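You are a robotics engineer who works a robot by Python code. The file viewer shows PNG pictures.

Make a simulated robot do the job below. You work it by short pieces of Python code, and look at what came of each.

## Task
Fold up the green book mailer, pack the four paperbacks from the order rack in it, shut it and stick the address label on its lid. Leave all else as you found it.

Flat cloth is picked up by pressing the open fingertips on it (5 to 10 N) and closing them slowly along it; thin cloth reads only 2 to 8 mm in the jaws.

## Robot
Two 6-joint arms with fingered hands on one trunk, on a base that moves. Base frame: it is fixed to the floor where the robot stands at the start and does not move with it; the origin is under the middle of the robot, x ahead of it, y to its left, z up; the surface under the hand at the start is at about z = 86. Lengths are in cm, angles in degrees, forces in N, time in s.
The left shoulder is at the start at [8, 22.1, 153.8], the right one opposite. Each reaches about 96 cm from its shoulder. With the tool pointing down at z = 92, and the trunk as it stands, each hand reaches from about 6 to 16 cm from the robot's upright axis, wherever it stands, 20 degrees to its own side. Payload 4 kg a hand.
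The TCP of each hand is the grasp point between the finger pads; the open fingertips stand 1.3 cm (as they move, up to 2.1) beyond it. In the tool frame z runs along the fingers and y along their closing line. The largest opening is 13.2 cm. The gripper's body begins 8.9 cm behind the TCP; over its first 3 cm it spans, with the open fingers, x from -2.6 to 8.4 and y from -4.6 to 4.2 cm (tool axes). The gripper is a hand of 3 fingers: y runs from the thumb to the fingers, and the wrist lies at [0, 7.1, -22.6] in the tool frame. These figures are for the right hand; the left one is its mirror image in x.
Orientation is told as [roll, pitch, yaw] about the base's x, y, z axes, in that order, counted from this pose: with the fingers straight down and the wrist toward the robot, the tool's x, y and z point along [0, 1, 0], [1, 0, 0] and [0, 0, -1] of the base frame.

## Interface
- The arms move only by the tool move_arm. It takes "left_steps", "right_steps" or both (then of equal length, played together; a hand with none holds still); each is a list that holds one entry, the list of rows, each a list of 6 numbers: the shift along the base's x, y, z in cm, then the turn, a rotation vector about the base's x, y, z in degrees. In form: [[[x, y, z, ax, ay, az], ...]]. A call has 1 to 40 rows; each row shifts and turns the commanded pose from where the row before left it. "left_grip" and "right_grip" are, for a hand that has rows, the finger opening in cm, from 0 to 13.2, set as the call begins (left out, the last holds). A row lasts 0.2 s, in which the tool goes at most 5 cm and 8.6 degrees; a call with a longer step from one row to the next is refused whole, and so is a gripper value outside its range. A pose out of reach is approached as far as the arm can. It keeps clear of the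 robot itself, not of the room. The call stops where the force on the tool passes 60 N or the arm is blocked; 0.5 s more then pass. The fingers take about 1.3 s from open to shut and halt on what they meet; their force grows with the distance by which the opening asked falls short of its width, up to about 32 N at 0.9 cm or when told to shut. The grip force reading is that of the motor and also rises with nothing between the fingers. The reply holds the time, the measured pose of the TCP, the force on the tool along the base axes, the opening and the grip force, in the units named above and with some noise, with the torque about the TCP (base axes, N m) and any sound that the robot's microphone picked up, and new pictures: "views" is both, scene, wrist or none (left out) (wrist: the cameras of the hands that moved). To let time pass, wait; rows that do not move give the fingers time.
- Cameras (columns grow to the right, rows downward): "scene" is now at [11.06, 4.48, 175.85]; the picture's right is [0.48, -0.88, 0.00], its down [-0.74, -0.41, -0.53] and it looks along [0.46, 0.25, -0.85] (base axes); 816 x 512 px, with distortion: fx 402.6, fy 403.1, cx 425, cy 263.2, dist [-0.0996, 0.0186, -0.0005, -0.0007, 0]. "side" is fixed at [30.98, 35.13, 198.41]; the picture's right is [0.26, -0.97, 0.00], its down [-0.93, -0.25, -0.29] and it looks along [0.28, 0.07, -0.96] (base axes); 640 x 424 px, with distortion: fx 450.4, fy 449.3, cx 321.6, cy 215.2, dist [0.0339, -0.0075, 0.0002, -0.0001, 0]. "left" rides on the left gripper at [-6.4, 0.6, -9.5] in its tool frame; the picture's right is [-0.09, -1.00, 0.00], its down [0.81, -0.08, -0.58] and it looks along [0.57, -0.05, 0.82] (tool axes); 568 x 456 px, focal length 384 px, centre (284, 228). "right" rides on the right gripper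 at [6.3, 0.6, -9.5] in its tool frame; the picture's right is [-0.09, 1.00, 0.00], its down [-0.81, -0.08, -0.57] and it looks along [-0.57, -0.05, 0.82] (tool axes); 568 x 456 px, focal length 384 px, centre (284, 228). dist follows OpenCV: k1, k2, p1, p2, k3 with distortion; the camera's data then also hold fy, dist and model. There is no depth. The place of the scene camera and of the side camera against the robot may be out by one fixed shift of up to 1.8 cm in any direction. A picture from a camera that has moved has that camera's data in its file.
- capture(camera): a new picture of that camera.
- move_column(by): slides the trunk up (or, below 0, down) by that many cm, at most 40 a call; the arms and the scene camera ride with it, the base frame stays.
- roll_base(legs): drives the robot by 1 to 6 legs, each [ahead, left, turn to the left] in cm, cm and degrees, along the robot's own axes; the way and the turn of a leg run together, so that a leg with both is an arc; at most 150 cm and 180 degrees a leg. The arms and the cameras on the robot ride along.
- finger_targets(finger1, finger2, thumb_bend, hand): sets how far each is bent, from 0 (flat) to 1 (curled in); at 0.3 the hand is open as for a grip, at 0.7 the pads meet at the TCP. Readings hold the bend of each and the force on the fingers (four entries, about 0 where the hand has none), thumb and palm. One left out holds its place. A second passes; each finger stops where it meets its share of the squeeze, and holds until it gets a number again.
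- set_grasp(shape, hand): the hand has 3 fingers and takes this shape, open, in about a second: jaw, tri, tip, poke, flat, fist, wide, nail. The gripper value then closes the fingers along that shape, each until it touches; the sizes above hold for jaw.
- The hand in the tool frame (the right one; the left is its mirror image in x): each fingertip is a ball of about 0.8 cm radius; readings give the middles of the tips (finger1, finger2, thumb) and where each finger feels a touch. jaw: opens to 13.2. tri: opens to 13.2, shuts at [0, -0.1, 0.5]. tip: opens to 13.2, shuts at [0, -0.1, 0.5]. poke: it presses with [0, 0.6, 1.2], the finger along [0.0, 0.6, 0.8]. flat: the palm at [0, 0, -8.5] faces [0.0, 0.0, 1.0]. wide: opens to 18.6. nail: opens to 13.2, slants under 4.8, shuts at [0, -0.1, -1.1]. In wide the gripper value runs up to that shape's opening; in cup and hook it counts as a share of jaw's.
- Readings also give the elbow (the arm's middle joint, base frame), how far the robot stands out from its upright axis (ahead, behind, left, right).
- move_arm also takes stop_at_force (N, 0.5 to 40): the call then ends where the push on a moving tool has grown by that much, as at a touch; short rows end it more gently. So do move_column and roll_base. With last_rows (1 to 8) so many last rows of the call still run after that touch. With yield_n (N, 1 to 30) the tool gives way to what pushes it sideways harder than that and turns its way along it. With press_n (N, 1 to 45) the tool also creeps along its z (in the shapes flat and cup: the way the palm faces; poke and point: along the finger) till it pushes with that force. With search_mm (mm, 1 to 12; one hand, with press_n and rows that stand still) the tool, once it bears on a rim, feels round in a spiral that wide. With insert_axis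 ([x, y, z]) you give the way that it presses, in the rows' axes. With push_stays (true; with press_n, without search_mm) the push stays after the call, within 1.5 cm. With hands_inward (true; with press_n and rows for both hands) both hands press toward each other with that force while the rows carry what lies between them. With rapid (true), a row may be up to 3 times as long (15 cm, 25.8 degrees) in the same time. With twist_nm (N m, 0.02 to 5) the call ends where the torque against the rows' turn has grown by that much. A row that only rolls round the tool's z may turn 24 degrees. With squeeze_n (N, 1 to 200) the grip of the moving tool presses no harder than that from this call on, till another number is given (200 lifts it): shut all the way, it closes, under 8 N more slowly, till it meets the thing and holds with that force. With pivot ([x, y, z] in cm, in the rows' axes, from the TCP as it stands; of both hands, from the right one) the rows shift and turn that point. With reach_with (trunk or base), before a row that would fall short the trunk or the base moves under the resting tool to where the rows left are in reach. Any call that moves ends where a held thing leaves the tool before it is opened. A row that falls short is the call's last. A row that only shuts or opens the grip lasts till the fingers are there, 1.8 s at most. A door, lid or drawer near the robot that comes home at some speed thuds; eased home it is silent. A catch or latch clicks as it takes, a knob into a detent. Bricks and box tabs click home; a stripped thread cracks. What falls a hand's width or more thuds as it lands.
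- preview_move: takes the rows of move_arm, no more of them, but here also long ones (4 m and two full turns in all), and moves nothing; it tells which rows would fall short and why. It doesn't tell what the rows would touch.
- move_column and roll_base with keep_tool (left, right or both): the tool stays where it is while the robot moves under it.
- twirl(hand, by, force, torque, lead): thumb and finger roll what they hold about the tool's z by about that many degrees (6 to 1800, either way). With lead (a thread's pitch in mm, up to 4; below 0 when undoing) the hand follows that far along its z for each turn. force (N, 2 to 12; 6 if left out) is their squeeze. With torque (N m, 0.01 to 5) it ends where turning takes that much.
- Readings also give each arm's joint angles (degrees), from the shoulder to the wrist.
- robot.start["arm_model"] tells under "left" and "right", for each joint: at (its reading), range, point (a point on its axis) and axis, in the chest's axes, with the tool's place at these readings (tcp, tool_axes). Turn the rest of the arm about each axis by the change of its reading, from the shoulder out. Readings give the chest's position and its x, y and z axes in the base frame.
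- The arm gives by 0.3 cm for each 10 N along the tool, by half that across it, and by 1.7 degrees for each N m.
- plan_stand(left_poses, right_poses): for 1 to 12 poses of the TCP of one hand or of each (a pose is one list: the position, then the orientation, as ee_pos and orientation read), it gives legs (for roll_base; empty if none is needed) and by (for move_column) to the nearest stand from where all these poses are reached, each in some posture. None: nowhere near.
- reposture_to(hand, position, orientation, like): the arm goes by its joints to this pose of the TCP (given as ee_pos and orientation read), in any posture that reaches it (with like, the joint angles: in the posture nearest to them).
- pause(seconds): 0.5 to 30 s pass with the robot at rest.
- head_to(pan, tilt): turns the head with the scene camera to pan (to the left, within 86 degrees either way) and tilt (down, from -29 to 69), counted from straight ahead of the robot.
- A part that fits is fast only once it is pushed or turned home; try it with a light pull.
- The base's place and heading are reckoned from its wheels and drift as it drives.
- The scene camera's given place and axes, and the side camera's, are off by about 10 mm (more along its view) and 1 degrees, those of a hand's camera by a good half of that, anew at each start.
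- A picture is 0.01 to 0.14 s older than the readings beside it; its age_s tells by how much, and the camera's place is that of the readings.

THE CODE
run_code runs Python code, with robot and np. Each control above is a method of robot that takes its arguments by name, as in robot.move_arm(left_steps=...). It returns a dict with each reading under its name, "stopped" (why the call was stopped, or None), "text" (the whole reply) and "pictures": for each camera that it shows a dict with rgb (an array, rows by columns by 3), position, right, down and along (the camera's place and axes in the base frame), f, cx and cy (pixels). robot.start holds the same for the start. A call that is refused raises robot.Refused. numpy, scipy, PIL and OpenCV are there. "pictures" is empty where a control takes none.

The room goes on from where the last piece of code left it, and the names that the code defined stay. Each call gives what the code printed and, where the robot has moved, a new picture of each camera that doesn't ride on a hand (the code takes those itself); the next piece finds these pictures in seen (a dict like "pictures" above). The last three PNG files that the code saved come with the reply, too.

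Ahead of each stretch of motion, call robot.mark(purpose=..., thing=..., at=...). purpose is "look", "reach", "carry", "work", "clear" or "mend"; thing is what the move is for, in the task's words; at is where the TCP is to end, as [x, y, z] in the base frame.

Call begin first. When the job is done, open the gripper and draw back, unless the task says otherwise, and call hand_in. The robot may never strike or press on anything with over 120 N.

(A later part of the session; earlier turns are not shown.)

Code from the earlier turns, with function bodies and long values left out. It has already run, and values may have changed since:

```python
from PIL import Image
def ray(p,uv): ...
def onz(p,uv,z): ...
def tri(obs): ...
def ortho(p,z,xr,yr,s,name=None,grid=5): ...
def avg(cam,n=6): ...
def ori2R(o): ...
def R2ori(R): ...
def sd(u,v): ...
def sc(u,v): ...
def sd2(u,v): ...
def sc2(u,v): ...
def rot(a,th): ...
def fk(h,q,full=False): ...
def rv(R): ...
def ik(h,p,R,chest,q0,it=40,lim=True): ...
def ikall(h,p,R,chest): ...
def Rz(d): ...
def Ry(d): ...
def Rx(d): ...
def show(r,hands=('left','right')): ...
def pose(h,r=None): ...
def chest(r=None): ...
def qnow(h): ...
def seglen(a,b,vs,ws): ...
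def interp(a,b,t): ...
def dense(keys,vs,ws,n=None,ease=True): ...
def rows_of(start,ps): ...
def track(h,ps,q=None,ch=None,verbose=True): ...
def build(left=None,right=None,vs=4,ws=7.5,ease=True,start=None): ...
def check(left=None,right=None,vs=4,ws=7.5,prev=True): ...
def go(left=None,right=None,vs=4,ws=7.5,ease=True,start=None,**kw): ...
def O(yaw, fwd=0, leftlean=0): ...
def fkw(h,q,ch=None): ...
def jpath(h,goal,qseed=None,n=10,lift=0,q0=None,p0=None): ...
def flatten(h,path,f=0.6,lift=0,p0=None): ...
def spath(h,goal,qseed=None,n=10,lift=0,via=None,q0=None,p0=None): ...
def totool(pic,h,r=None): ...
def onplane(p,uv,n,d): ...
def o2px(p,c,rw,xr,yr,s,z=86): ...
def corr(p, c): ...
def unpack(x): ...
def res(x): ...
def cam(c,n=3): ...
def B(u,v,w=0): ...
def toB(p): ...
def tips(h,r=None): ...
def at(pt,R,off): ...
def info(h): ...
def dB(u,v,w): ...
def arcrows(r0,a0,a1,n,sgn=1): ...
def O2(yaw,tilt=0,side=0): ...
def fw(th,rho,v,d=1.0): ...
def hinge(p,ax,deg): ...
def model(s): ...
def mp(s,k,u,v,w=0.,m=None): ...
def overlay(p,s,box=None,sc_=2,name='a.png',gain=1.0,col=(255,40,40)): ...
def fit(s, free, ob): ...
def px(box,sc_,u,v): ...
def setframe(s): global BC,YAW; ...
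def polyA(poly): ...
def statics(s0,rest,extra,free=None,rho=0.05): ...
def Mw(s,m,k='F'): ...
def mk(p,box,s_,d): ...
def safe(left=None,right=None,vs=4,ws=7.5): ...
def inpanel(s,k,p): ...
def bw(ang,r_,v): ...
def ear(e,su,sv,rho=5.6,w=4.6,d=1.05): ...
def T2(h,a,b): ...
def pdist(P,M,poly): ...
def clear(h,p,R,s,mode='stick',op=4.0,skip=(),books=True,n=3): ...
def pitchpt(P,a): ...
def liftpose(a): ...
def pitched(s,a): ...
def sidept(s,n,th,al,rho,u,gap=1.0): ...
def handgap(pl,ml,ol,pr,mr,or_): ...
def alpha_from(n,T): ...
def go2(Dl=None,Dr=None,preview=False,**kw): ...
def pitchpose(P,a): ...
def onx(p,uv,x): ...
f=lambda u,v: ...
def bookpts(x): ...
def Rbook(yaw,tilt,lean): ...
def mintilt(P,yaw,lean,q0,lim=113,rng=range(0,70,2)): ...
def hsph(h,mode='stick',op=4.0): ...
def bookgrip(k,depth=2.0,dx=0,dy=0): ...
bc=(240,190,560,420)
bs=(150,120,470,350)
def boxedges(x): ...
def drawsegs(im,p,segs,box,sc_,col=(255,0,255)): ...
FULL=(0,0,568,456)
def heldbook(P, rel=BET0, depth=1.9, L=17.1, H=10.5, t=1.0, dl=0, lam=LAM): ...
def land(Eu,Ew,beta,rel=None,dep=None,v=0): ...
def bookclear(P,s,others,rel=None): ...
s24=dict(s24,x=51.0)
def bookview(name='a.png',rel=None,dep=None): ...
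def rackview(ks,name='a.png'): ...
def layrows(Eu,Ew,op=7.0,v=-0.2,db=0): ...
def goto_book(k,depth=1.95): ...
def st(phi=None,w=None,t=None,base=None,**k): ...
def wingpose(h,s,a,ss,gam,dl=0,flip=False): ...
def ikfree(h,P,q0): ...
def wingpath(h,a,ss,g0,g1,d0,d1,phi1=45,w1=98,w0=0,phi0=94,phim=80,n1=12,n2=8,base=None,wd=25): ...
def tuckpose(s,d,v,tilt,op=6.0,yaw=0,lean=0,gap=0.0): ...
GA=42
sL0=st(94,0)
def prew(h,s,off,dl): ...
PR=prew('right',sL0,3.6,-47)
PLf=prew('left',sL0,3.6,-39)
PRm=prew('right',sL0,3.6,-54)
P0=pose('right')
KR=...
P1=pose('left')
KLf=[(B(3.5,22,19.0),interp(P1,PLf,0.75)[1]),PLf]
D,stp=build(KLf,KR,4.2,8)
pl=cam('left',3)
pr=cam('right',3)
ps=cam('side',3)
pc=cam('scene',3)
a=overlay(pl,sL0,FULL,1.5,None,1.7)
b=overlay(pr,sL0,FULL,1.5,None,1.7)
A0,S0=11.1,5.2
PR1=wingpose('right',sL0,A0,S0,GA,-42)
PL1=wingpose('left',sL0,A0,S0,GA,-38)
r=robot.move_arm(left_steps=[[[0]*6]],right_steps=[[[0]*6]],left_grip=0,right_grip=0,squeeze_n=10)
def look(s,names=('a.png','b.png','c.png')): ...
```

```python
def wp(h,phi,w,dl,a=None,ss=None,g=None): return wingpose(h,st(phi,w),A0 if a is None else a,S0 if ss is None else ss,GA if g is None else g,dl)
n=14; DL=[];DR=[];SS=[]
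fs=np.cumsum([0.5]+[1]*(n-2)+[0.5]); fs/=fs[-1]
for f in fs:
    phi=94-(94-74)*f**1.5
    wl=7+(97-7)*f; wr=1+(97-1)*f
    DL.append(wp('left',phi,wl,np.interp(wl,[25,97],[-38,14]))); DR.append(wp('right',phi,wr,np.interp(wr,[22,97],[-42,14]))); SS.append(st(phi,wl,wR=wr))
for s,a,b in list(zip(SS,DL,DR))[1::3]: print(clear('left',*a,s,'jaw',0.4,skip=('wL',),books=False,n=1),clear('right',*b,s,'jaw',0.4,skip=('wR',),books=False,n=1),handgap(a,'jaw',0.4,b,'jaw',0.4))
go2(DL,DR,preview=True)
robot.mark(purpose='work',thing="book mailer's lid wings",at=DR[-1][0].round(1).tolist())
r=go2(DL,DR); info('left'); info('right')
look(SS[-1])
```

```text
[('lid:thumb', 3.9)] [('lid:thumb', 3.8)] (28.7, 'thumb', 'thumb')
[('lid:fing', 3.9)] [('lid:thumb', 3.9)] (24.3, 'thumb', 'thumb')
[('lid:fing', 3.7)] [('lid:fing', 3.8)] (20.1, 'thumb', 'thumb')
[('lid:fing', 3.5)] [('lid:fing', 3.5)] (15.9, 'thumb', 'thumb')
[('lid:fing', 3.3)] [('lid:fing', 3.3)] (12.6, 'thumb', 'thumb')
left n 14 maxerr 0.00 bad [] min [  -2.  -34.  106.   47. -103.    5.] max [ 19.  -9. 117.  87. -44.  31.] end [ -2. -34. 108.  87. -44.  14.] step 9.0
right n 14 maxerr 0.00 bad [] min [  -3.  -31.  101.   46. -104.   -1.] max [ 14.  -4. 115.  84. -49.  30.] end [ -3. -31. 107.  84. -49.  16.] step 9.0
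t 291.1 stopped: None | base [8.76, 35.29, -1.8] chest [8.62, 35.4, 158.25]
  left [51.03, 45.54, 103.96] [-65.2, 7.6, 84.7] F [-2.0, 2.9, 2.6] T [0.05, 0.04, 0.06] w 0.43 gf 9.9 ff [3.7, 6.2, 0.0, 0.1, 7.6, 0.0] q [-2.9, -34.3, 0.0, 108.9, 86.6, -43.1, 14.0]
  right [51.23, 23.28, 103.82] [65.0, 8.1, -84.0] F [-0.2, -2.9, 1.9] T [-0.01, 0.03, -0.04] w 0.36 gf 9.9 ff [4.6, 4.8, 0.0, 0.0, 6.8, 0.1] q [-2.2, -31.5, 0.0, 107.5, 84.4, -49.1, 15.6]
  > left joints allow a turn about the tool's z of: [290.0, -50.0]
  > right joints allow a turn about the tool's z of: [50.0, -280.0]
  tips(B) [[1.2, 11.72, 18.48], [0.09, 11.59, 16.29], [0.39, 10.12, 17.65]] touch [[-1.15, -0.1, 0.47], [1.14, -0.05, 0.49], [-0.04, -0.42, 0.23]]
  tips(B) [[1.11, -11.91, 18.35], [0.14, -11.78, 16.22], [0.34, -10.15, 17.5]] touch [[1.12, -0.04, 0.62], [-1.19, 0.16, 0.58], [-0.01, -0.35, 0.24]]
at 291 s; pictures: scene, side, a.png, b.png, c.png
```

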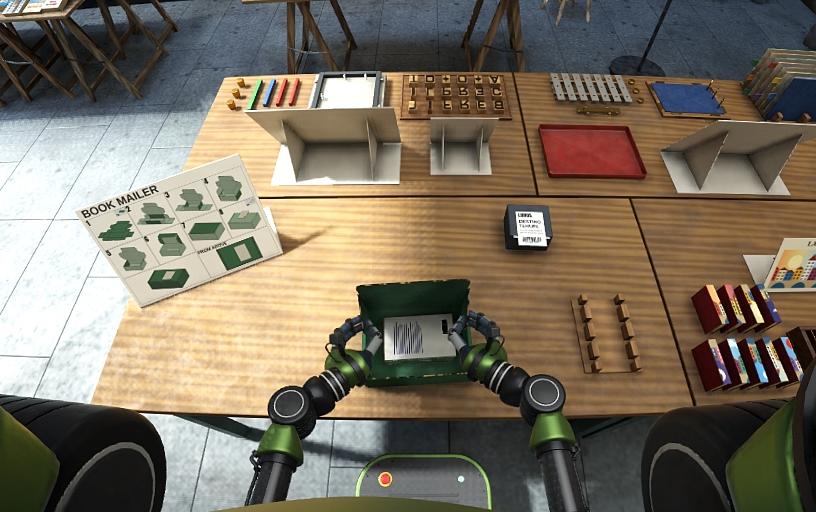

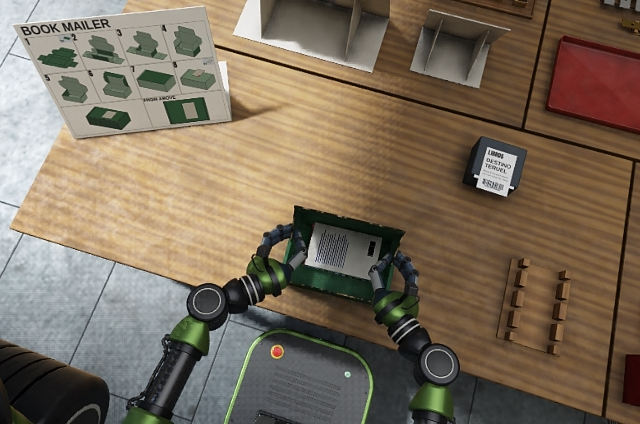

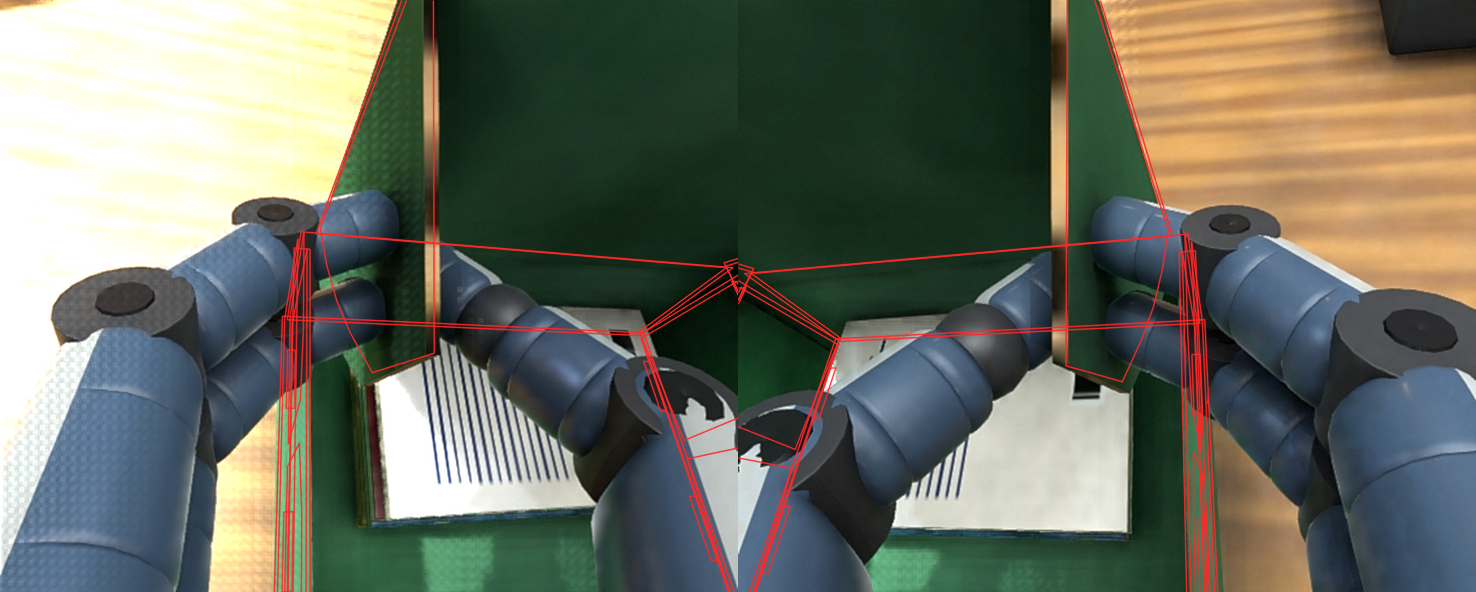

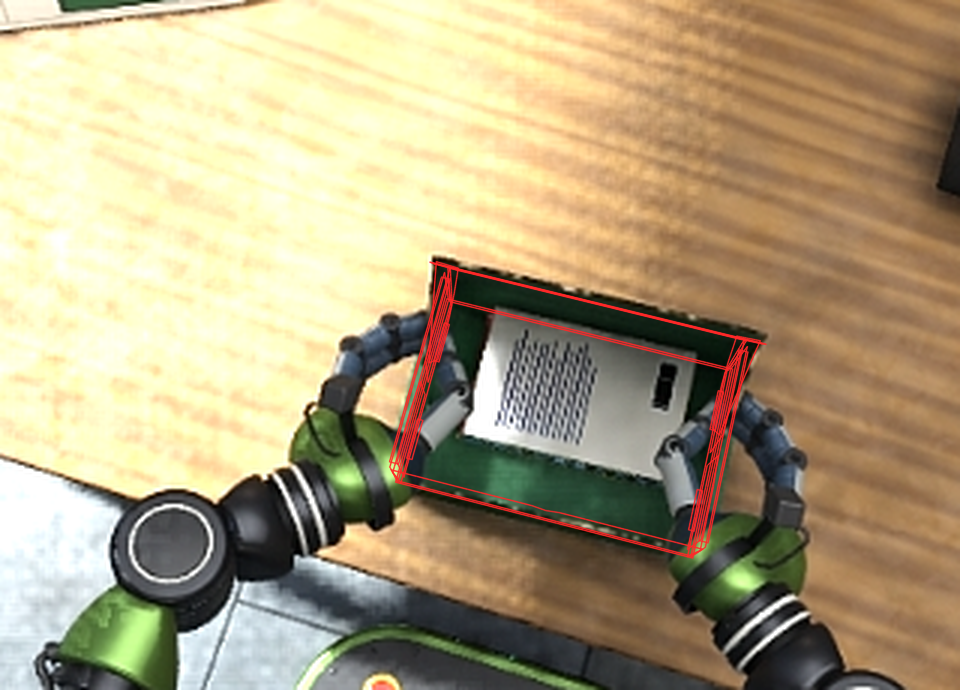

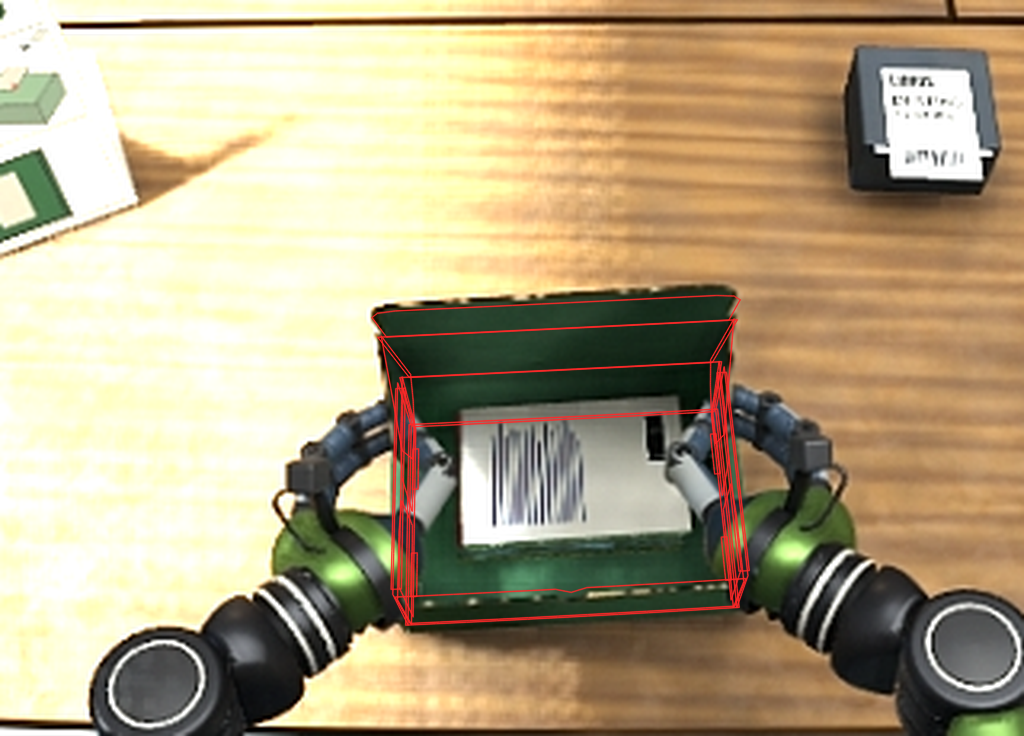

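```python
n=9; DL=[];DR=[];SS=[]
fs=np.cumsum([0.5]+[1]*(n-2)+[0.5]); fs/=fs[-1]
for f in fs:
    phi=74-(74-45)*f; w=97
    DL.append(wp('left',phi,w,14+4*f,ss=5.15)); DR.append(wp('right',phi,w,14+3*f,ss=5.15)); SS.append(st(phi,w))
for s,a,b in list(zip(SS,DL,DR))[2::3]: print(clear('left',*a,s,'jaw',0.4,skip=('wL',),books=False,n=3),clear('right',*b,s,'jaw',0.4,skip=('wR',),books=False,n=3))
go2(DL,DR,preview=True)
robot.mark(purpose='work',thing="book mailer's lid",at=DR[-1][0].round(1).tolist())
r=go2(DL,DR); info('left'); info('right')
look(SS[-1])
```

```text
[('lid:fing', 3.3), ('tuck:fing', 5.0), ('bL:fing', 5.5)] [('lid:fing', 3.3), ('tuck:fing', 5.0), ('bR:fing', 5.5)]
[('lid:fing', 3.2), ('bL:fing', 3.6), ('oL:fing', 3.8)] [('lid:fing', 3.3), ('bR:fing', 3.6), ('oR:fing', 3.8)]
[('bL:fing', 1.8), ('oL:fing', 2.0), ('iL:fing', 2.0)] [('bR:fing', 1.8), ('oR:fing', 1.9), ('iR:fing', 2.0)]
left n 9 maxerr 0.00 bad [] min [ -3. -34.  71.  90. -68. -51.] max [  3. -25. 106. 122. -43.   9.] end [  3. -25.  71. 122. -68. -51.] step 10.0
right n 9 maxerr 0.00 bad [] min [ -2. -31.  70.  87. -71. -48.] max [  3. -22. 105. 117. -50.  11.] end [  3. -22.  70. 117. -71. -48.] step 9.0
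t 293.6 stopped: None | base [8.76, 35.29, -1.8] chest [8.63, 35.38, 158.24]
  left [47.53, 45.56, 98.52] [-94.2, 4.0, 77.9] F [-3.0, 1.2, 4.0] T [0.0, -0.02, 0.02] w 0.39 gf 10.2 ff [4.7, 5.1, 0.0, 0.1, 7.9, 0.1] q [2.7, -25.4, 0.0, 71.8, 121.8, -68.3, -51.3]
  right [47.77, 23.51, 98.4] [94.1, 4.0, -77.2] F [0.8, -2.6, 0.7] T [0.0, 0.02, -0.08] w 0.36 gf 10.6 ff [6.2, 4.0, 0.1, 0.1, 7.6, 0.1] q [3.7, -22.9, 0.0, 70.3, 116.5, -71.7, -48.2]
  > left joints allow a turn about the tool's z of: [240.0, -50.0]
  > right joints allow a turn about the tool's z of: [60.0, -70.0]
  tips(B) [[-2.78, 11.75, 13.4], [-2.7, 11.61, 10.95], [-3.19, 10.17, 12.29]] touch [[-1.08, 0.02, 0.48], [1.23, 0.15, 0.62], [0.01, -0.41, 0.13]]
  tips(B) [[-2.82, -11.61, 13.27], [-2.62, -11.34, 10.88], [-3.19, -9.88, 12.14]] touch [[1.17, 0.17, 0.66], [-1.05, 0.12, 0.6], [-0.1, -0.42, 0.1]]
at 294 s; pictures: scene, side, a.png, b.png, c.png
```

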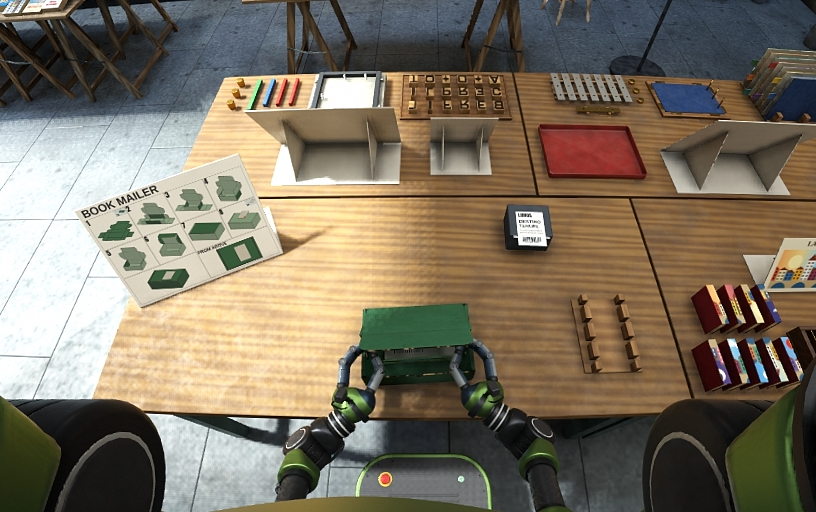

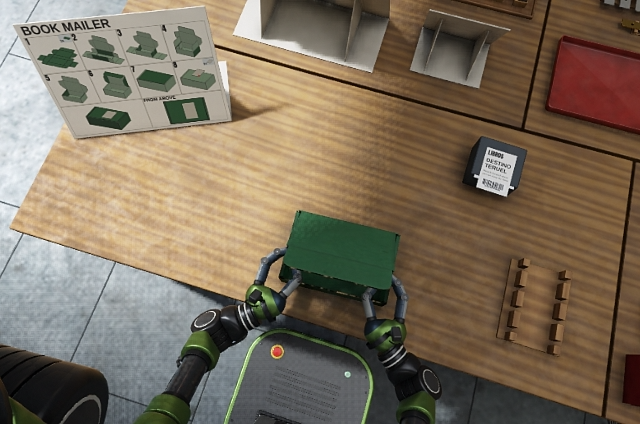

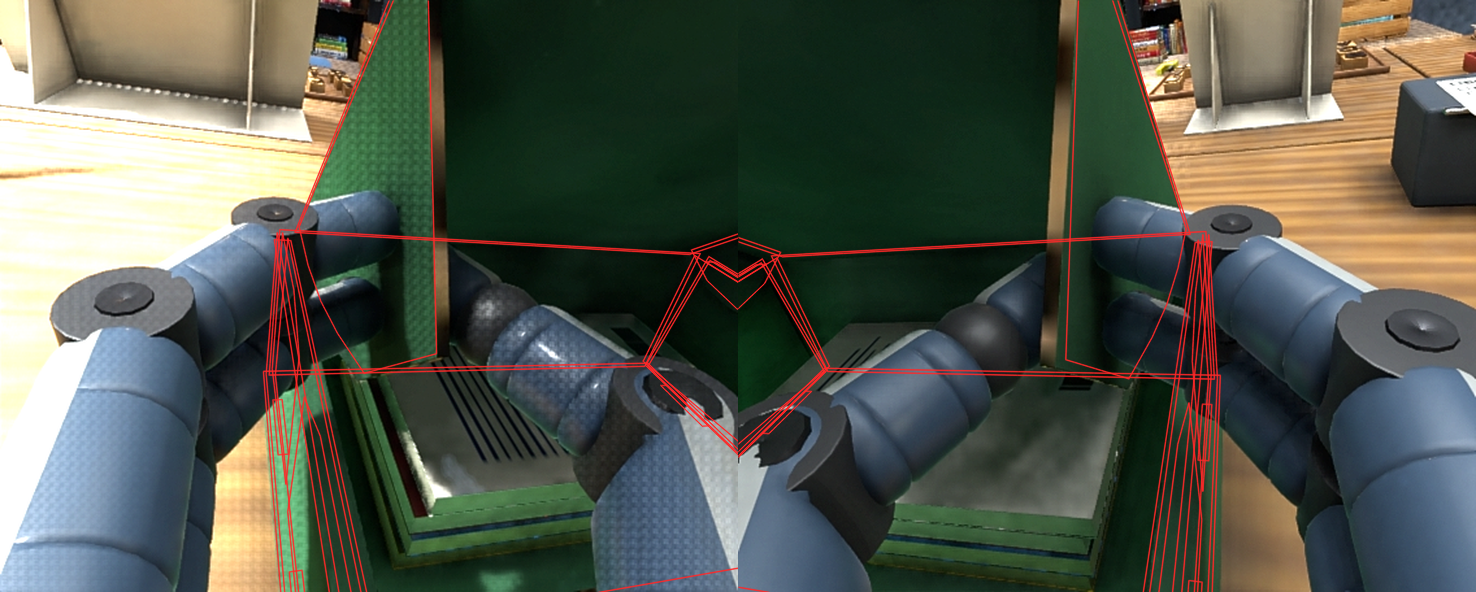

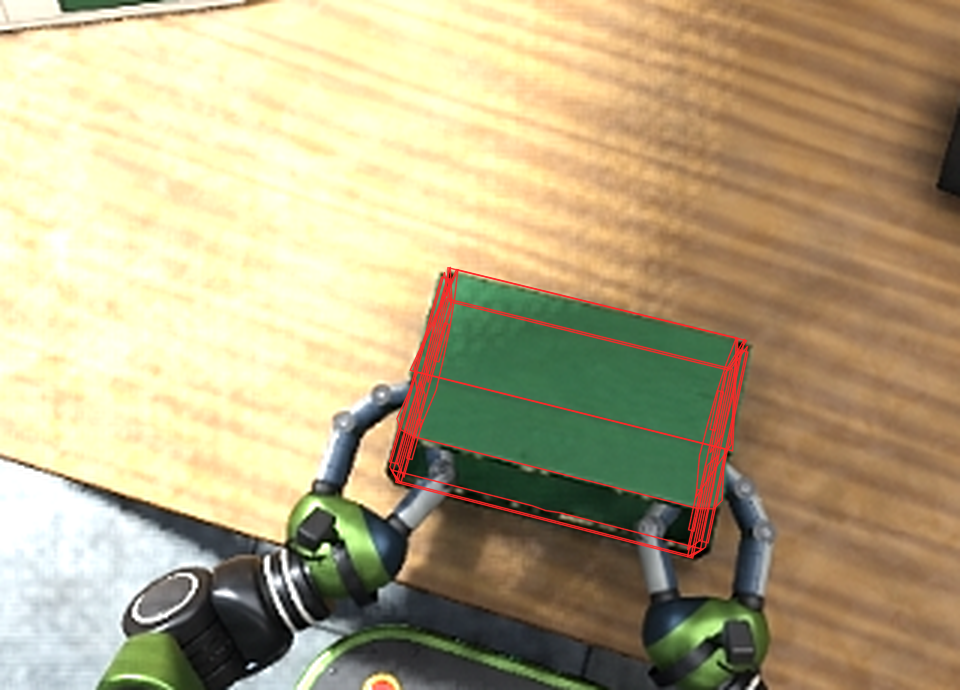

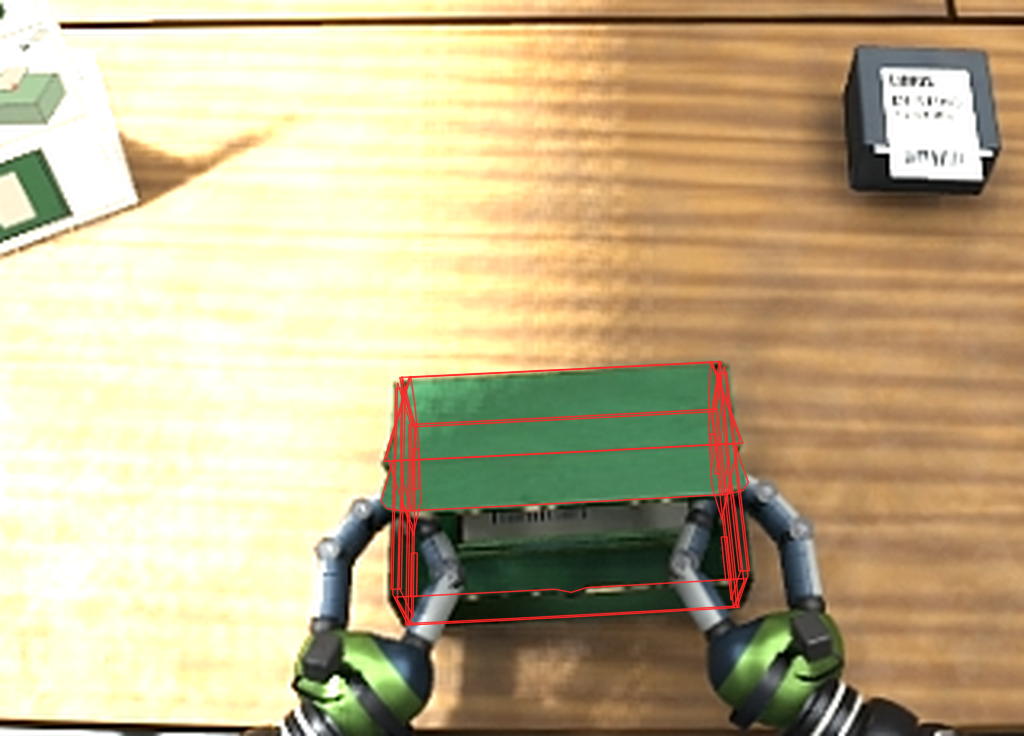

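```python
s24['x']=50.8; setframe(s24)
SW=st(45.5,97,wR=90)
PLh=pose('left'); P0=pose('right')
VT=-2.5
PT0=tuckpose(SW,6.0,VT,50,gap=0.5)
PTa=tuckpose(SW,9.5,VT-1.5,52,gap=1.2)
k1=(P0[0]+dB(-4.2,-0.4,0.5),interp(P0,PTa,0.06)[1])
k2=(B(-12.3,-9.5,17.5),interp(P0,PTa,0.5)[1])
k3=(B(-13.2,-5.8,22.3),interp(P0,PTa,0.88)[1])
KR=[k1,k2,k3,PTa,PT0]
D=[P0]+dense([P0]+KR,3.0,8.2)
for i,P in enumerate(D): print(toB(P[0]).round(1),clear('right',*P,SW,'jaw',min(6,0.4+2*i),books=False,n=2),handgap(PLh,'jaw',0.4,P,'jaw',6.0))
go2(None,D,preview=True)
```

```text
[ -3.1 -10.9  12.1] [('wR:fing', -0.8), ('bR:fing', 1.7)] (12.2, 'thumb', 'thumb')
[ -4.6 -11.   12.3] [('wR:fing', 0.3), ('bR:fing', 2.0)] (12.1, 'thumb', 'thumb')
[ -7.4 -11.3  12.7] [('wR:fing', 1.8), ('bR:fing', 2.9)] (12.5, 'thumb', 'thumb')
[ -8.4 -10.9  13.6] [('wR:fing', 2.7), ('F:thumb', 4.2)] (12.5, 'thumb', 'thumb')
[ -9.3 -10.6  14.5] [('wR:fing', 3.4), ('F:thumb', 4.8)] (12.6, 'thumb', 'thumb')
[-10.2 -10.3  15.4] [('wR:fing', 4.3), ('tuck:fing', 4.7)] (13.0, 'thumb', 'thumb')
[-11.2  -9.9  16.4] [('tuck:fing', 4.2), ('wR:fing', 5.3)] (13.3, 'thumb', 'thumb')
[-12.1  -9.6  17.3] [('tuck:fing', 3.8), ('wR:fing', 6.5)] (13.6, 'thumb', 'thumb')
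[-12.5  -8.9  18.3] [('tuck:fing', 3.1), ('lid:fing', 7.1)] (13.6, 'thumb', 'thumb')
[-12.6  -8.1  19.4] [('tuck:fing', 2.4), ('lid:fing', 7.4)] (13.6, 'thumb', 'thumb')
[-12.8  -7.3  20.4] [('tuck:fing', 1.9), ('lid:fing', 7.9)] (13.7, 'thumb', 'thumb')
[-13.   -6.4  21.5] [('tuck:fing', 1.9), ('lid:fing', 8.5)] (13.8, 'thumb', 'thumb')
[-12.8  -5.5  22.7] [('tuck:fing', 1.7), ('lid:fing', 8.9)] (13.9, 'thumb', 'thumb')
[-10.8  -4.3  24.4] [('tuck:fing', 1.6), ('lid:fing', 8.8)] (13.6, 'thumb', 'thumb')
[-9.2 -3.1 23.1] [('tuck:fing', 0.7), ('lid:fing', 6.7)] (11.7, 'thumb', 'thumb')
[-8.4 -2.5 22. ] [('tuck:fing', 0.4), ('lid:fing', 5.3)] (10.5, 'thumb', 'thumb')
right n 16 maxerr 0.02 bad [] min [ -59.  -48.   70.   -9. -101.  -48.] max [ 15. -21. 135. 117. -41.  59.] end [ -55.  -21.  128.   -8. -101.   51.] step 25.0
right hand would fall short: row 5, 6, 7, 8 (row 5: the arm would meet the robot's body; short by 1.4 cm and 8.0 degrees; another posture of the arm reaches the last pose; with reach_with the robot looks for a place from which the rows are in reach)
right fingertips at the last pose, as now bent (base frame): [[43.2, 33.2, 108.5], [43.2, 30.8, 108.5], [42.1, 32.0, 107.3]]
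Traceback (most recent call last):
  File "code148", line 13, in <module>
    go2(None,D,preview=True)
    ~~~^^^^^^^^^^^^^^^^^^^^^
  File "code92", line 9, in go2
    if 'every row is in reach' not in t: print(t); raise RuntimeError('not in reach')
                                                   ^^^^^^^^^^^^^^^^^^^^^^^^^^^^^^^^^^
RuntimeError: not in reach
at 294 s; pictures: scene, side
```

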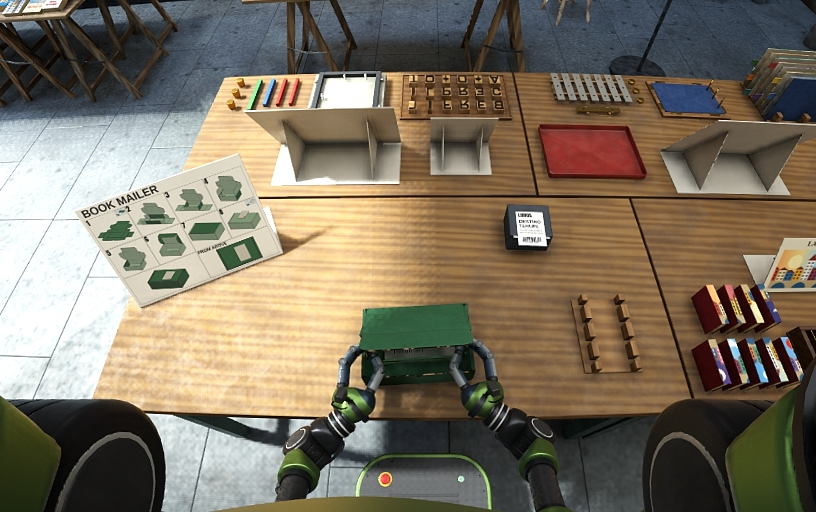

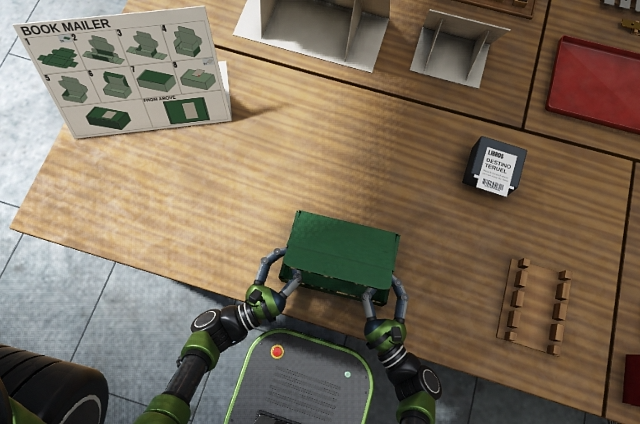

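```python
def trypath(Dl,Dr):
    n=max(len(d) for d in (Dl,Dr) if d is not None); stp={}
    for h,D in (('left',Dl),('right',Dr)):
        if D is None: continue
        D=list(D)+[D[-1]]*(n-len(D)); stp[h+'_steps']=[rows_of(pose(h),D)]; track(h,D)
    t=robot.preview_move(**stp)['text'].split('\n'); print('   ',[l[:170] for l in t if 'fingertips' not in l])
for LE in (15,25):
    PT0=tuckpose(SW,6.0,VT,50,gap=0.4,lean=LE)
    PTa=tuckpose(SW,6.6,-9.5,50,gap=1.3,lean=LE+8)
    PTb=tuckpose(SW,7.5,-15.0,52,gap=0.6,lean=LE+12)
    k1=(P0[0]+dB(-4.0,-1.2,0.4),interp(P0,PTb,0.03)[1])
    k2=(B(-8.5,-15.5,16.5),interp(P0,PTb,0.5)[1])
    KR=[k1,k2,PTb,PTa,PT0]
    D=[P0]+dense([P0]+KR,3.2,8.2)
    for i,P in enumerate(D): print(toB(P[0]).round(1),clear('right',*P,SW,'jaw',min(6,0.4+2*i),books=False,n=2),handgap(PLh,'jaw',0.4,P,'jaw',6.0))
    DT=[tuckpose(st(45.5,97,t,wR=90),np.interp(t,[0,104],[6.0,5.3]),VT,np.interp(t,[0,80],[50,55]),lean=np.interp(t,[0,80],[LE,8])) for t in np.linspace(10,80,8)]
    trypath(None,D+DT)
```

```text
[ -3.1 -10.9  12.1] [('wR:fing', -0.8), ('bR:fing', 1.7)] (12.2, 'thumb', 'thumb')
[ -4.7 -11.4  12.3] [('wR:fing', 0.6), ('bR:fing', 2.0)] (12.4, 'thumb', 'thumb')
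[ -7.2 -12.2  12.6] [('wR:thumb', 2.4), ('bR:fing', 3.2)] (13.4, 'thumb', 'thumb')
[ -7.5 -12.9  13.4] [('wR:thumb', 3.0), ('F:thumb', 4.1)] (14.4, 'thumb', 'thumb')
[ -7.7 -13.5  14.2] [('wR:thumb', 3.1), ('F:thumb', 4.4)] (15.4, 'thumb', 'thumb')
[ -8.  -14.2  15. ] [('wR:thumb', 3.4), ('F:thumb', 4.8)] (16.5, 'thumb', 'thumb')
[ -8.2 -14.9  15.7] [('wR:thumb', 3.9), ('F:thumb', 5.2)] (17.7, 'thumb', 'thumb')
[ -8.5 -15.5  16.5] [('wR:thumb', 4.6), ('F:thumb', 5.7)] (18.8, 'thumb', 'thumb')
[ -8.6 -15.4  17.7] [('tuck:fing', 5.0), ('wR:thumb', 5.3)] (19.2, 'thumb', 'thumb')
[ -8.8 -15.4  18.9] [('tuck:fing', 4.2), ('lid:fing', 5.8)] (19.8, 'thumb', 'thumb')
[ -8.9 -15.3  20.1] [('tuck:fing', 3.6), ('lid:fing', 6.2)] (20.4, 'thumb', 'thumb')
[ -9.1 -15.3  21.3] [('tuck:fing', 3.1), ('lid:fing', 6.7)] (21.1, 'thumb', 'thumb')
[ -9.2 -15.2  22.5] [('tuck:fing', 2.9), ('lid:fing', 7.3)] (21.9, 'thumb', 'thumb')
[ -9.  -13.6  23. ] [('tuck:fing', 1.6), ('lid:fing', 6.7)] (20.7, 'thumb', 'thumb')
[ -8.4 -10.4  23. ] [('tuck:fing', 1.1), ('lid:fing', 5.7)] (17.8, 'thumb', 'thumb')
[-8.3 -7.3 22.6] [('tuck:fing', 0.9), ('lid:fing', 5.4)] (14.8, 'thumb', 'thumb')
[-8.4 -4.2 22.1] [('tuck:fing', 0.5), ('lid:fing', 5.1)] (11.9, 'thumb', 'thumb')
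[-8.5 -2.6 21.9] [('tuck:fing', 0.3), ('lid:fing', 5.0)] (10.5, 'thumb', 'thumb')
right n 26 maxerr 0.02 bad [] min [-57. -36.  70.  -8. -96. -48.] max [ 38. -22. 136. 117. -71.  49.] end [-57. -29. 118.  -8. -75.  49.] step 17.0
    ["right hand would fall short: row 4, 5, 6, 7, 8, 9, 10, 11, 12, 13, 17, 18, 19, 20, 21, 22, 23, 25 (row 4: the arm would meet the robot's body; short by 1.1 cm and 8.0 deg"]
[ -3.1 -10.9  12.1] [('wR:fing', -0.8), ('bR:fing', 1.7)] (12.2, 'thumb', 'thumb')
[ -4.6 -11.4  12.2] [('wR:fing', 0.6), ('bR:fing', 2.0)] (12.4, 'thumb', 'thumb')
[ -7.2 -12.2  12.6] [('wR:thumb', 2.4), ('bR:fing', 3.2)] (13.4, 'thumb', 'thumb')
[ -7.5 -12.9  13.4] [('wR:thumb', 3.1), ('F:thumb', 4.1)] (14.4, 'thumb', 'thumb')
[ -7.7 -13.5  14.2] [('wR:thumb', 3.2), ('F:thumb', 4.5)] (15.5, 'thumb', 'thumb')
[ -8.  -14.2  15. ] [('wR:thumb', 3.5), ('F:thumb', 4.9)] (16.7, 'thumb', 'thumb')
[ -8.2 -14.9  15.7] [('wR:thumb', 4.1), ('F:thumb', 5.3)] (17.8, 'thumb', 'thumb')
[ -8.5 -15.5  16.5] [('wR:thumb', 4.7), ('F:thumb', 5.8)] (18.8, 'thumb', 'thumb')
[ -8.6 -15.5  17.7] [('tuck:fing', 5.0), ('wR:thumb', 5.4)] (19.3, 'thumb', 'thumb')
[ -8.8 -15.4  18.9] [('tuck:fing', 4.3), ('lid:fing', 5.9)] (19.8, 'thumb', 'thumb')
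[ -8.9 -15.4  20.1] [('tuck:fing', 3.6), ('lid:fing', 6.3)] (20.5, 'thumb', 'thumb')
[ -9.  -15.3  21.3] [('tuck:fing', 3.2), ('lid:fing', 6.6)] (21.2, 'thumb', 'thumb')
[ -9.2 -15.3  22.5] [('tuck:fing', 3.1), ('lid:fing', 7.1)] (22.0, 'thumb', 'thumb')
[ -8.9 -13.5  23. ] [('tuck:fing', 1.6), ('lid:fing', 6.4)] (20.6, 'thumb', 'thumb')
[ -8.3 -10.4  22.9] [('tuck:fing', 1.1), ('lid:fing', 5.6)] (17.7, 'thumb', 'thumb')
[-8.3 -7.3 22.6] [('tuck:fing', 0.9), ('lid:fing', 5.3)] (14.8, 'thumb', 'thumb')
[-8.4 -4.2 22.1] [('tuck:fing', 0.5), ('lid:fing', 5.0)] (11.9, 'thumb', 'thumb')
[-8.5 -2.7 21.9] [('tuck:fing', 0.3), ('lid:fing', 4.8)] (10.5, 'thumb', 'thumb')
right n 26 maxerr 0.02 bad [] min [ -57.  -33.   70.   -8. -104.  -48.] max [ 40. -22. 133. 117. -71.  49.] end [-57. -29. 118.  -8. -75.  49.] step 16.0
    ["right hand would fall short: row 4, 5, 6, 7, 8, 9, 10, 11, 12, 13, 17, 18, 19, 20, 21, 22, 23, 24, 25, 26 (row 4: the arm would meet the robot's body; short by 1.1 cm and"]
at 294 s; pictures: scene, side
```

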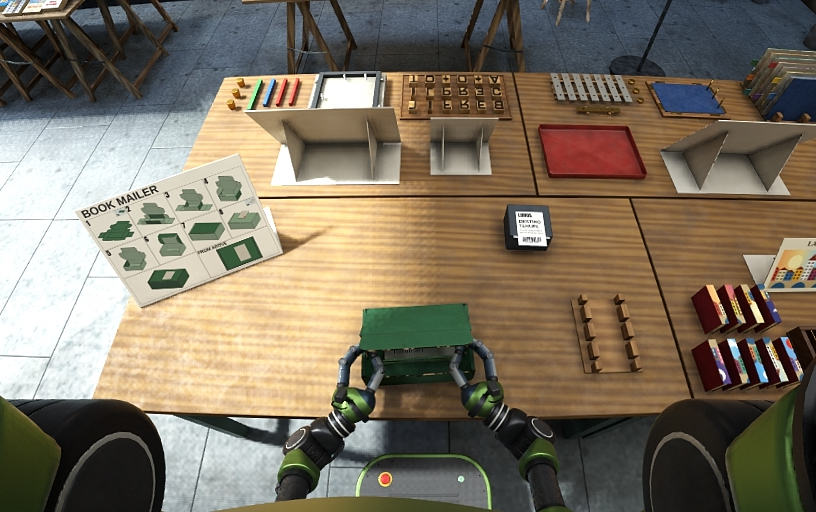

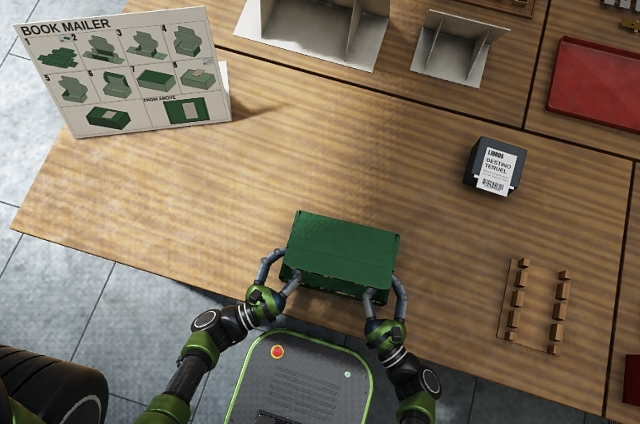

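```python
ch=chest()
def fkw(h,q):
    t,Rt,pts,axs=fk(h,q); return ch[0]+ch[1]@t, ch[1]@Rt, pts@ch[1].T+ch[0]
print(fkw('right',qnow('right'))[2].round(1))
def jpath(h,keys,n):
    # joint-space interpolation through key poses, resampled to obey row limits
    q=qnow(h); Qs=[q]
    for P in keys:
        for Pi in dense([fkw(h,q)[:2],P],3,6): q,e=ik(h,*Pi,ch,q)
        Qs.append(q.copy())
    out=[]
    for a,b,m in zip(Qs[:-1],Qs[1:],n):
        for f in np.linspace(0,1,m+1)[1:]: out.append(fkw(h,a+(b-a)*f)[:2])
    return out,Qs
PT0=tuckpose(SW,6.0,-3.5,46,gap=0.4)
PTa=tuckpose(SW,9.3,-5,47,gap=1.1)
k1=(P0[0]+dB(-3.6,-0.2,0.4),P0[1])
D,Qs=jpath('right',[k1,PTa,PT0],[2,14,2]); print(np.round(Qs))
for i,P in enumerate(D): print(toB(P[0]).round(1),clear('right',*P,SW,'jaw',min(6,2.4+2*i),books=False,n=2),handgap(PLh,'jaw',0.4,P,'jaw',6.0))
trypath(None,D)
```

```text
[[ 15.3  12.7 168.6]
 [ 15.3  12.7 158.2]
 [  4.4  14.  122.2]
 [  9.9  13.4 112. ]
 [ 27.   11.7  96.3]
 [ 31.2  17.2  97. ]]
[[   4.  -23.   70.  116.  -72.  -48.]
 [   7.  -27.   73.  114.  -74.  -48.]
 [ -53.  -24.  136.   -6. -107.   48.]
 [ -52.  -21.  130.   -5. -105.   47.]]
[ -5.2 -11.1  12.3] [('wR:fing', 0.3), ('bR:fing', 2.0)] (12.1, 'thumb', 'thumb')
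[ -6.7 -11.1  12.5] [('wR:fing', 1.5), ('bR:fing', 2.4)] (12.2, 'thumb', 'thumb')
[-7.3 -6.6 13.5] [('wR:fing', 0.2), ('bR:fing', 2.7)] (8.7, 'thumb', 'thumb')
[-8.7 -2.6 14. ] [('wR:fing', 3.0), ('F:fing', 3.8)] (5.7, 'thumb', 'thumb')
[-10.6   0.6  14.1] [('F:fing', 4.2), ('tuck:fing', 5.3)] (4.2, 'thumb', 'thumb')
[-12.6   2.9  13.8] [('F:fing', 4.0), ('tuck:fing', 6.2)] (3.1, 'palm', 'thumb')
[-14.6   4.3  13.2] [('F:fing', 4.2), ('tuck:fing', 7.3)] (2.9, 'palm', 'thumb')
[-16.2   4.8  12.6] [('F:fing', 4.7), ('tuck:wrist', 5.8)] (3.1, 'thumb', 'fing')
[-17.2   4.6  12.1] [('tuck:wrist', 4.8), ('F:fing', 5.1)] (3.1, 'thumb', 'fing')
[-17.5   3.7  11.9] [('tuck:wrist', 4.9), ('F:fing', 5.4)] (3.6, 'thumb', 'fing')
[-17.1   2.5  12.3] [('F:fing', 5.6), ('tuck:wrist', 6.1)] (4.3, 'thumb', 'fing')
[-16.2   1.1  13.3] [('tuck:fing', 5.8), ('F:fing', 6.1)] (5.3, 'thumb', 'fing')
[-14.8  -0.4  15.1] [('tuck:fing', 4.0), ('lid:fing', 7.2)] (6.8, 'thumb', 'fing')
[-13.2  -2.   17.6] [('tuck:fing', 2.0), ('lid:fing', 6.2)] (9.3, 'thumb', 'fing')
[-11.7  -3.5  21. ] [('tuck:fing', 0.0), ('lid:fing', 6.1)] (12.2, 'thumb', 'thumb')
[-10.4  -5.   24.9] [('tuck:fing', 1.8), ('lid:fing', 8.7)] (14.6, 'thumb', 'thumb')
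[-9.6 -4.2 23.5] [('tuck:fing', 0.7), ('lid:fing', 7.0)] (13.0, 'thumb', 'thumb')
[-8.7 -3.5 22.1] [('tuck:fing', 0.3), ('lid:fing', 5.3)] (11.6, 'thumb', 'thumb')
right n 18 maxerr 0.01 bad [] min [ -53.  -27.   72.   -6. -107.  -48.] max [  7. -21. 136. 115. -73.  48.] end [ -52.  -21.  130.   -5. -105.   47.] step 9.0
    ['every row is in reach']
at 294 s; pictures: scene, side
```

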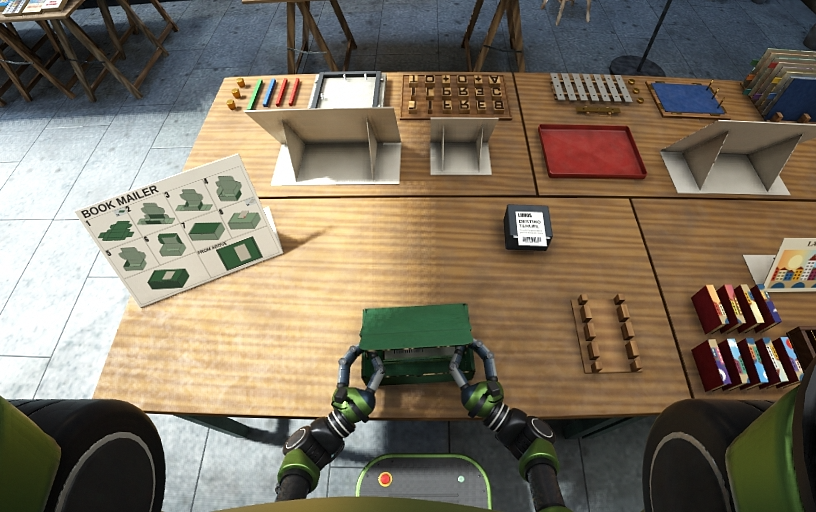

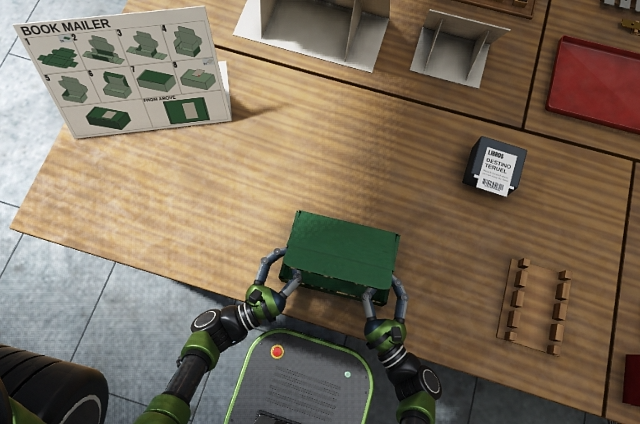

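```python
for (yw,fw,ll,pm) in ((-75,45,0,(-10.5,-9.5,16.0)),(-65,40,0,(-10.8,-8.5,17.0)),(-60,45,-8,(-11,-8,17))):
    k1=(P0[0]+dB(-3.8,-0.1,0.5),interp(P0,(P0[0],O(yw,fw,ll)),0.12)[1])
    k2=(B(*pm),O(yw,fw,ll))
    k3=(B(-12.4,-6.2,22.0),interp(k2,PTa,0.78)[1])
    KR=[k1,k2,k3,PTa,PT0]
    D=[P0]+dense([P0]+KR,3.2,8.3)
    Q,E=track('right',D,verbose=False)
    print(yw,fw,ll,len(D),min((clear('right',*P,SW,'jaw',min(6,0.4+2*i),books=False,n=1)[0][::-1] for i,P in list(enumerate(D))[2:-2])),Q[:,:2].round().astype(int).tolist())
    trypath(None,D)
```

```text
-75 45 0 19 (0.5, 'tuck:fing') [[3, -22], [4, -26], [5, -32], [-1, -37], [-8, -40], [-15, -42], [-22, -43], [-27, -42], [-30, -41], [-33, -40], [-37, -39], [-40, -38], [-44, -36], [-47, -35], [-51, -33], [-52, -30], [-53, -26], [-52, -23], [-52, -21]]
right n 19 maxerr 0.02 bad [] min [ -53.  -43.   70.   -5. -106.  -48.] max [  5. -21. 136. 117. -35.  69.] end [ -52.  -21.  130.   -5. -105.   47.] step 27.0
    ['every row is in reach']
-65 40 0 19 (0.4, 'tuck:fing') [[3, -22], [5, -26], [6, -32], [2, -37], [-4, -40], [-12, -42], [-18, -42], [-24, -41], [-29, -39], [-32, -37], [-36, -37], [-39, -35], [-43, -34], [-46, -33], [-50, -32], [-52, -29], [-53, -26], [-52, -23], [-52, -21]]
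right n 19 maxerr 0.02 bad [] min [ -53.  -42.   70.   -5. -106.  -48.] max [  6. -21. 136. 117. -42.  71.] end [ -52.  -21.  130.   -5. -105.   47.] step 23.0
    ['every row is in reach']
-60 45 -8 18 (0.6, 'tuck:fing') [[3, -22], [4, -26], [5, -33], [-1, -37], [-10, -40], [-20, -42], [-29, -42], [-36, -41], [-42, -39], [-45, -36], [-46, -36], [-48, -35], [-50, -33], [-52, -32], [-54, -30], [-53, -26], [-52, -23], [-52, -21]]
right n 18 maxerr 0.02 bad [] min [ -54.  -42.   70.   -5. -106.  -48.] max [  5. -21. 136. 117. -31.  82.] end [ -52.  -21.  130.   -5. -105.   47.] step 31.0
    ['every row is in reach']
at 294 s; pictures: scene, side
```

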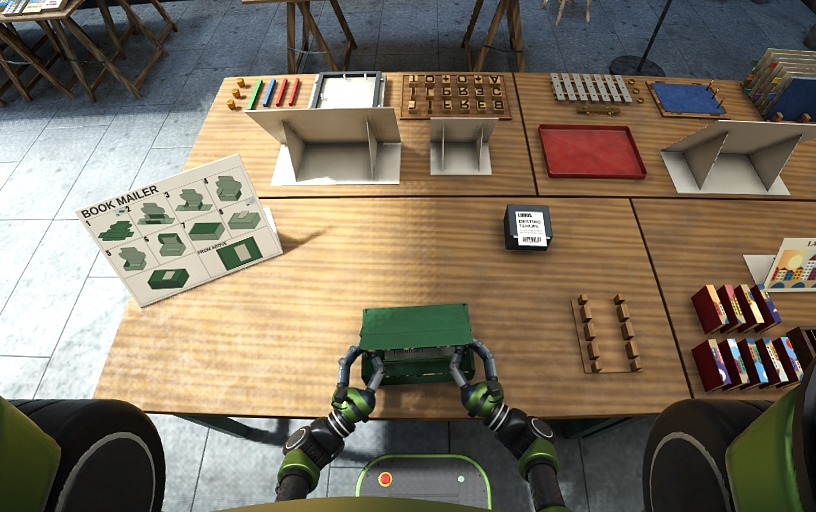

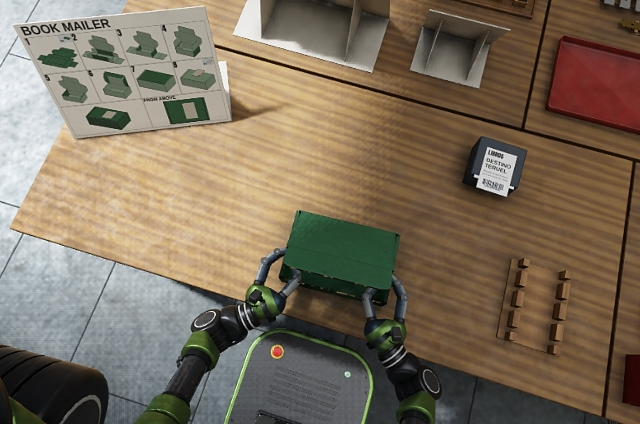

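```python
VT=-3.0
PT0=tuckpose(SW,6.0,VT,47,gap=0.7)
PTa=tuckpose(SW,9.6,-4.5,48,gap=1.5)
yw,fw,ll,pm=(-65,40,0,(-11.0,-8.5,17.0))
k1=(P0[0]+dB(-3.8,-0.1,0.5),interp(P0,(P0[0],O(yw,fw,ll)),0.12)[1])
k2=(B(*pm),O(yw,fw,ll))
k3=(B(-13.3,-6.0,22.0),interp(k2,PTa,0.8)[1])
KR=[k1,k2,k3,PTa,PT0]
D=[P0]+dense([P0]+KR,3.0,8.2)
for i,P in enumerate(D): print(toB(P[0]).round(1),clear('right',*P,SW,'jaw',min(6,0.4+2*i),books=False,n=2),handgap(PLh,'jaw',0.4,P,'jaw',6.0))
DT=[tuckpose(st(45.5,97,t,wR=90),np.interp(t,[0,104],[6.0,5.3]),VT,np.interp(t,[0,80],[47,53])) for t in np.linspace(10,80,8)]
trypath(None,D+DT)
```

```text
[ -3.1 -10.9  12.1] [('wR:fing', -0.8), ('bR:fing', 1.7)] (12.2, 'thumb', 'thumb')
[ -4.6 -10.9  12.3] [('wR:fing', 0.2), ('bR:fing', 2.0)] (12.0, 'thumb', 'thumb')
[ -7.1 -10.9  12.8] [('wR:fing', 1.5), ('bR:fing', 2.7)] (12.0, 'thumb', 'thumb')
[ -7.7 -10.5  13.4] [('wR:fing', 2.2), ('bR:fing', 3.6)] (11.8, 'thumb', 'thumb')
[ -8.3 -10.1  14.1] [('wR:fing', 2.5), ('bR:fing', 4.3)] (11.6, 'thumb', 'thumb')
[-9.  -9.7 14.8] [('wR:fing', 2.9), ('lid:fing', 4.9)] (11.4, 'thumb', 'thumb')
[-9.6 -9.4 15.5] [('wR:fing', 3.5), ('tuck:fing', 4.6)] (11.4, 'thumb', 'thumb')
[-10.2  -9.   16.2] [('wR:fing', 4.1), ('tuck:fing', 4.3)] (11.4, 'thumb', 'thumb')
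[-10.9  -8.6  16.9] [('tuck:fing', 3.6), ('wR:fing', 4.8)] (11.5, 'thumb', 'thumb')
[-11.3  -8.2  17.6] [('tuck:fing', 2.6), ('lid:fing', 5.3)] (11.8, 'thumb', 'thumb')
[-11.6  -7.8  18.4] [('tuck:fing', 1.8), ('lid:fing', 5.6)] (12.2, 'thumb', 'thumb')
[-12.   -7.4  19.2] [('tuck:fing', 1.2), ('lid:fing', 6.0)] (12.6, 'thumb', 'thumb')
[-12.4  -7.   20. ] [('tuck:fing', 1.2), ('lid:fing', 6.6)] (13.0, 'thumb', 'thumb')
[-12.7  -6.6  20.8] [('tuck:fing', 1.3), ('lid:fing', 7.3)] (13.5, 'thumb', 'thumb')
[-13.1  -6.2  21.5] [('tuck:fing', 1.4), ('lid:fing', 8.1)] (14.0, 'thumb', 'thumb')
[-12.5  -5.6  22.9] [('tuck:fing', 1.1), ('lid:fing', 8.5)] (14.2, 'thumb', 'thumb')
[-10.7  -4.7  25. ] [('tuck:fing', 1.9), ('lid:fing', 8.9)] (14.4, 'thumb', 'thumb')
[-9.1 -3.6 23.5] [('tuck:fing', 1.0), ('lid:fing', 6.8)] (12.4, 'thumb', 'thumb')
[-8.4 -3.  22.3] [('tuck:fing', 0.6), ('lid:fing', 5.4)] (11.1, 'thumb', 'thumb')
right n 27 maxerr 0.02 bad [] min [ -61.  -42.   70.  -11. -106.  -48.] max [  7. -21. 136. 117. -42.  71.] end [-60. -25. 117. -11. -84.  58.] step 23.0
    ['every row is in reach']
at 294 s; pictures: scene, side
```

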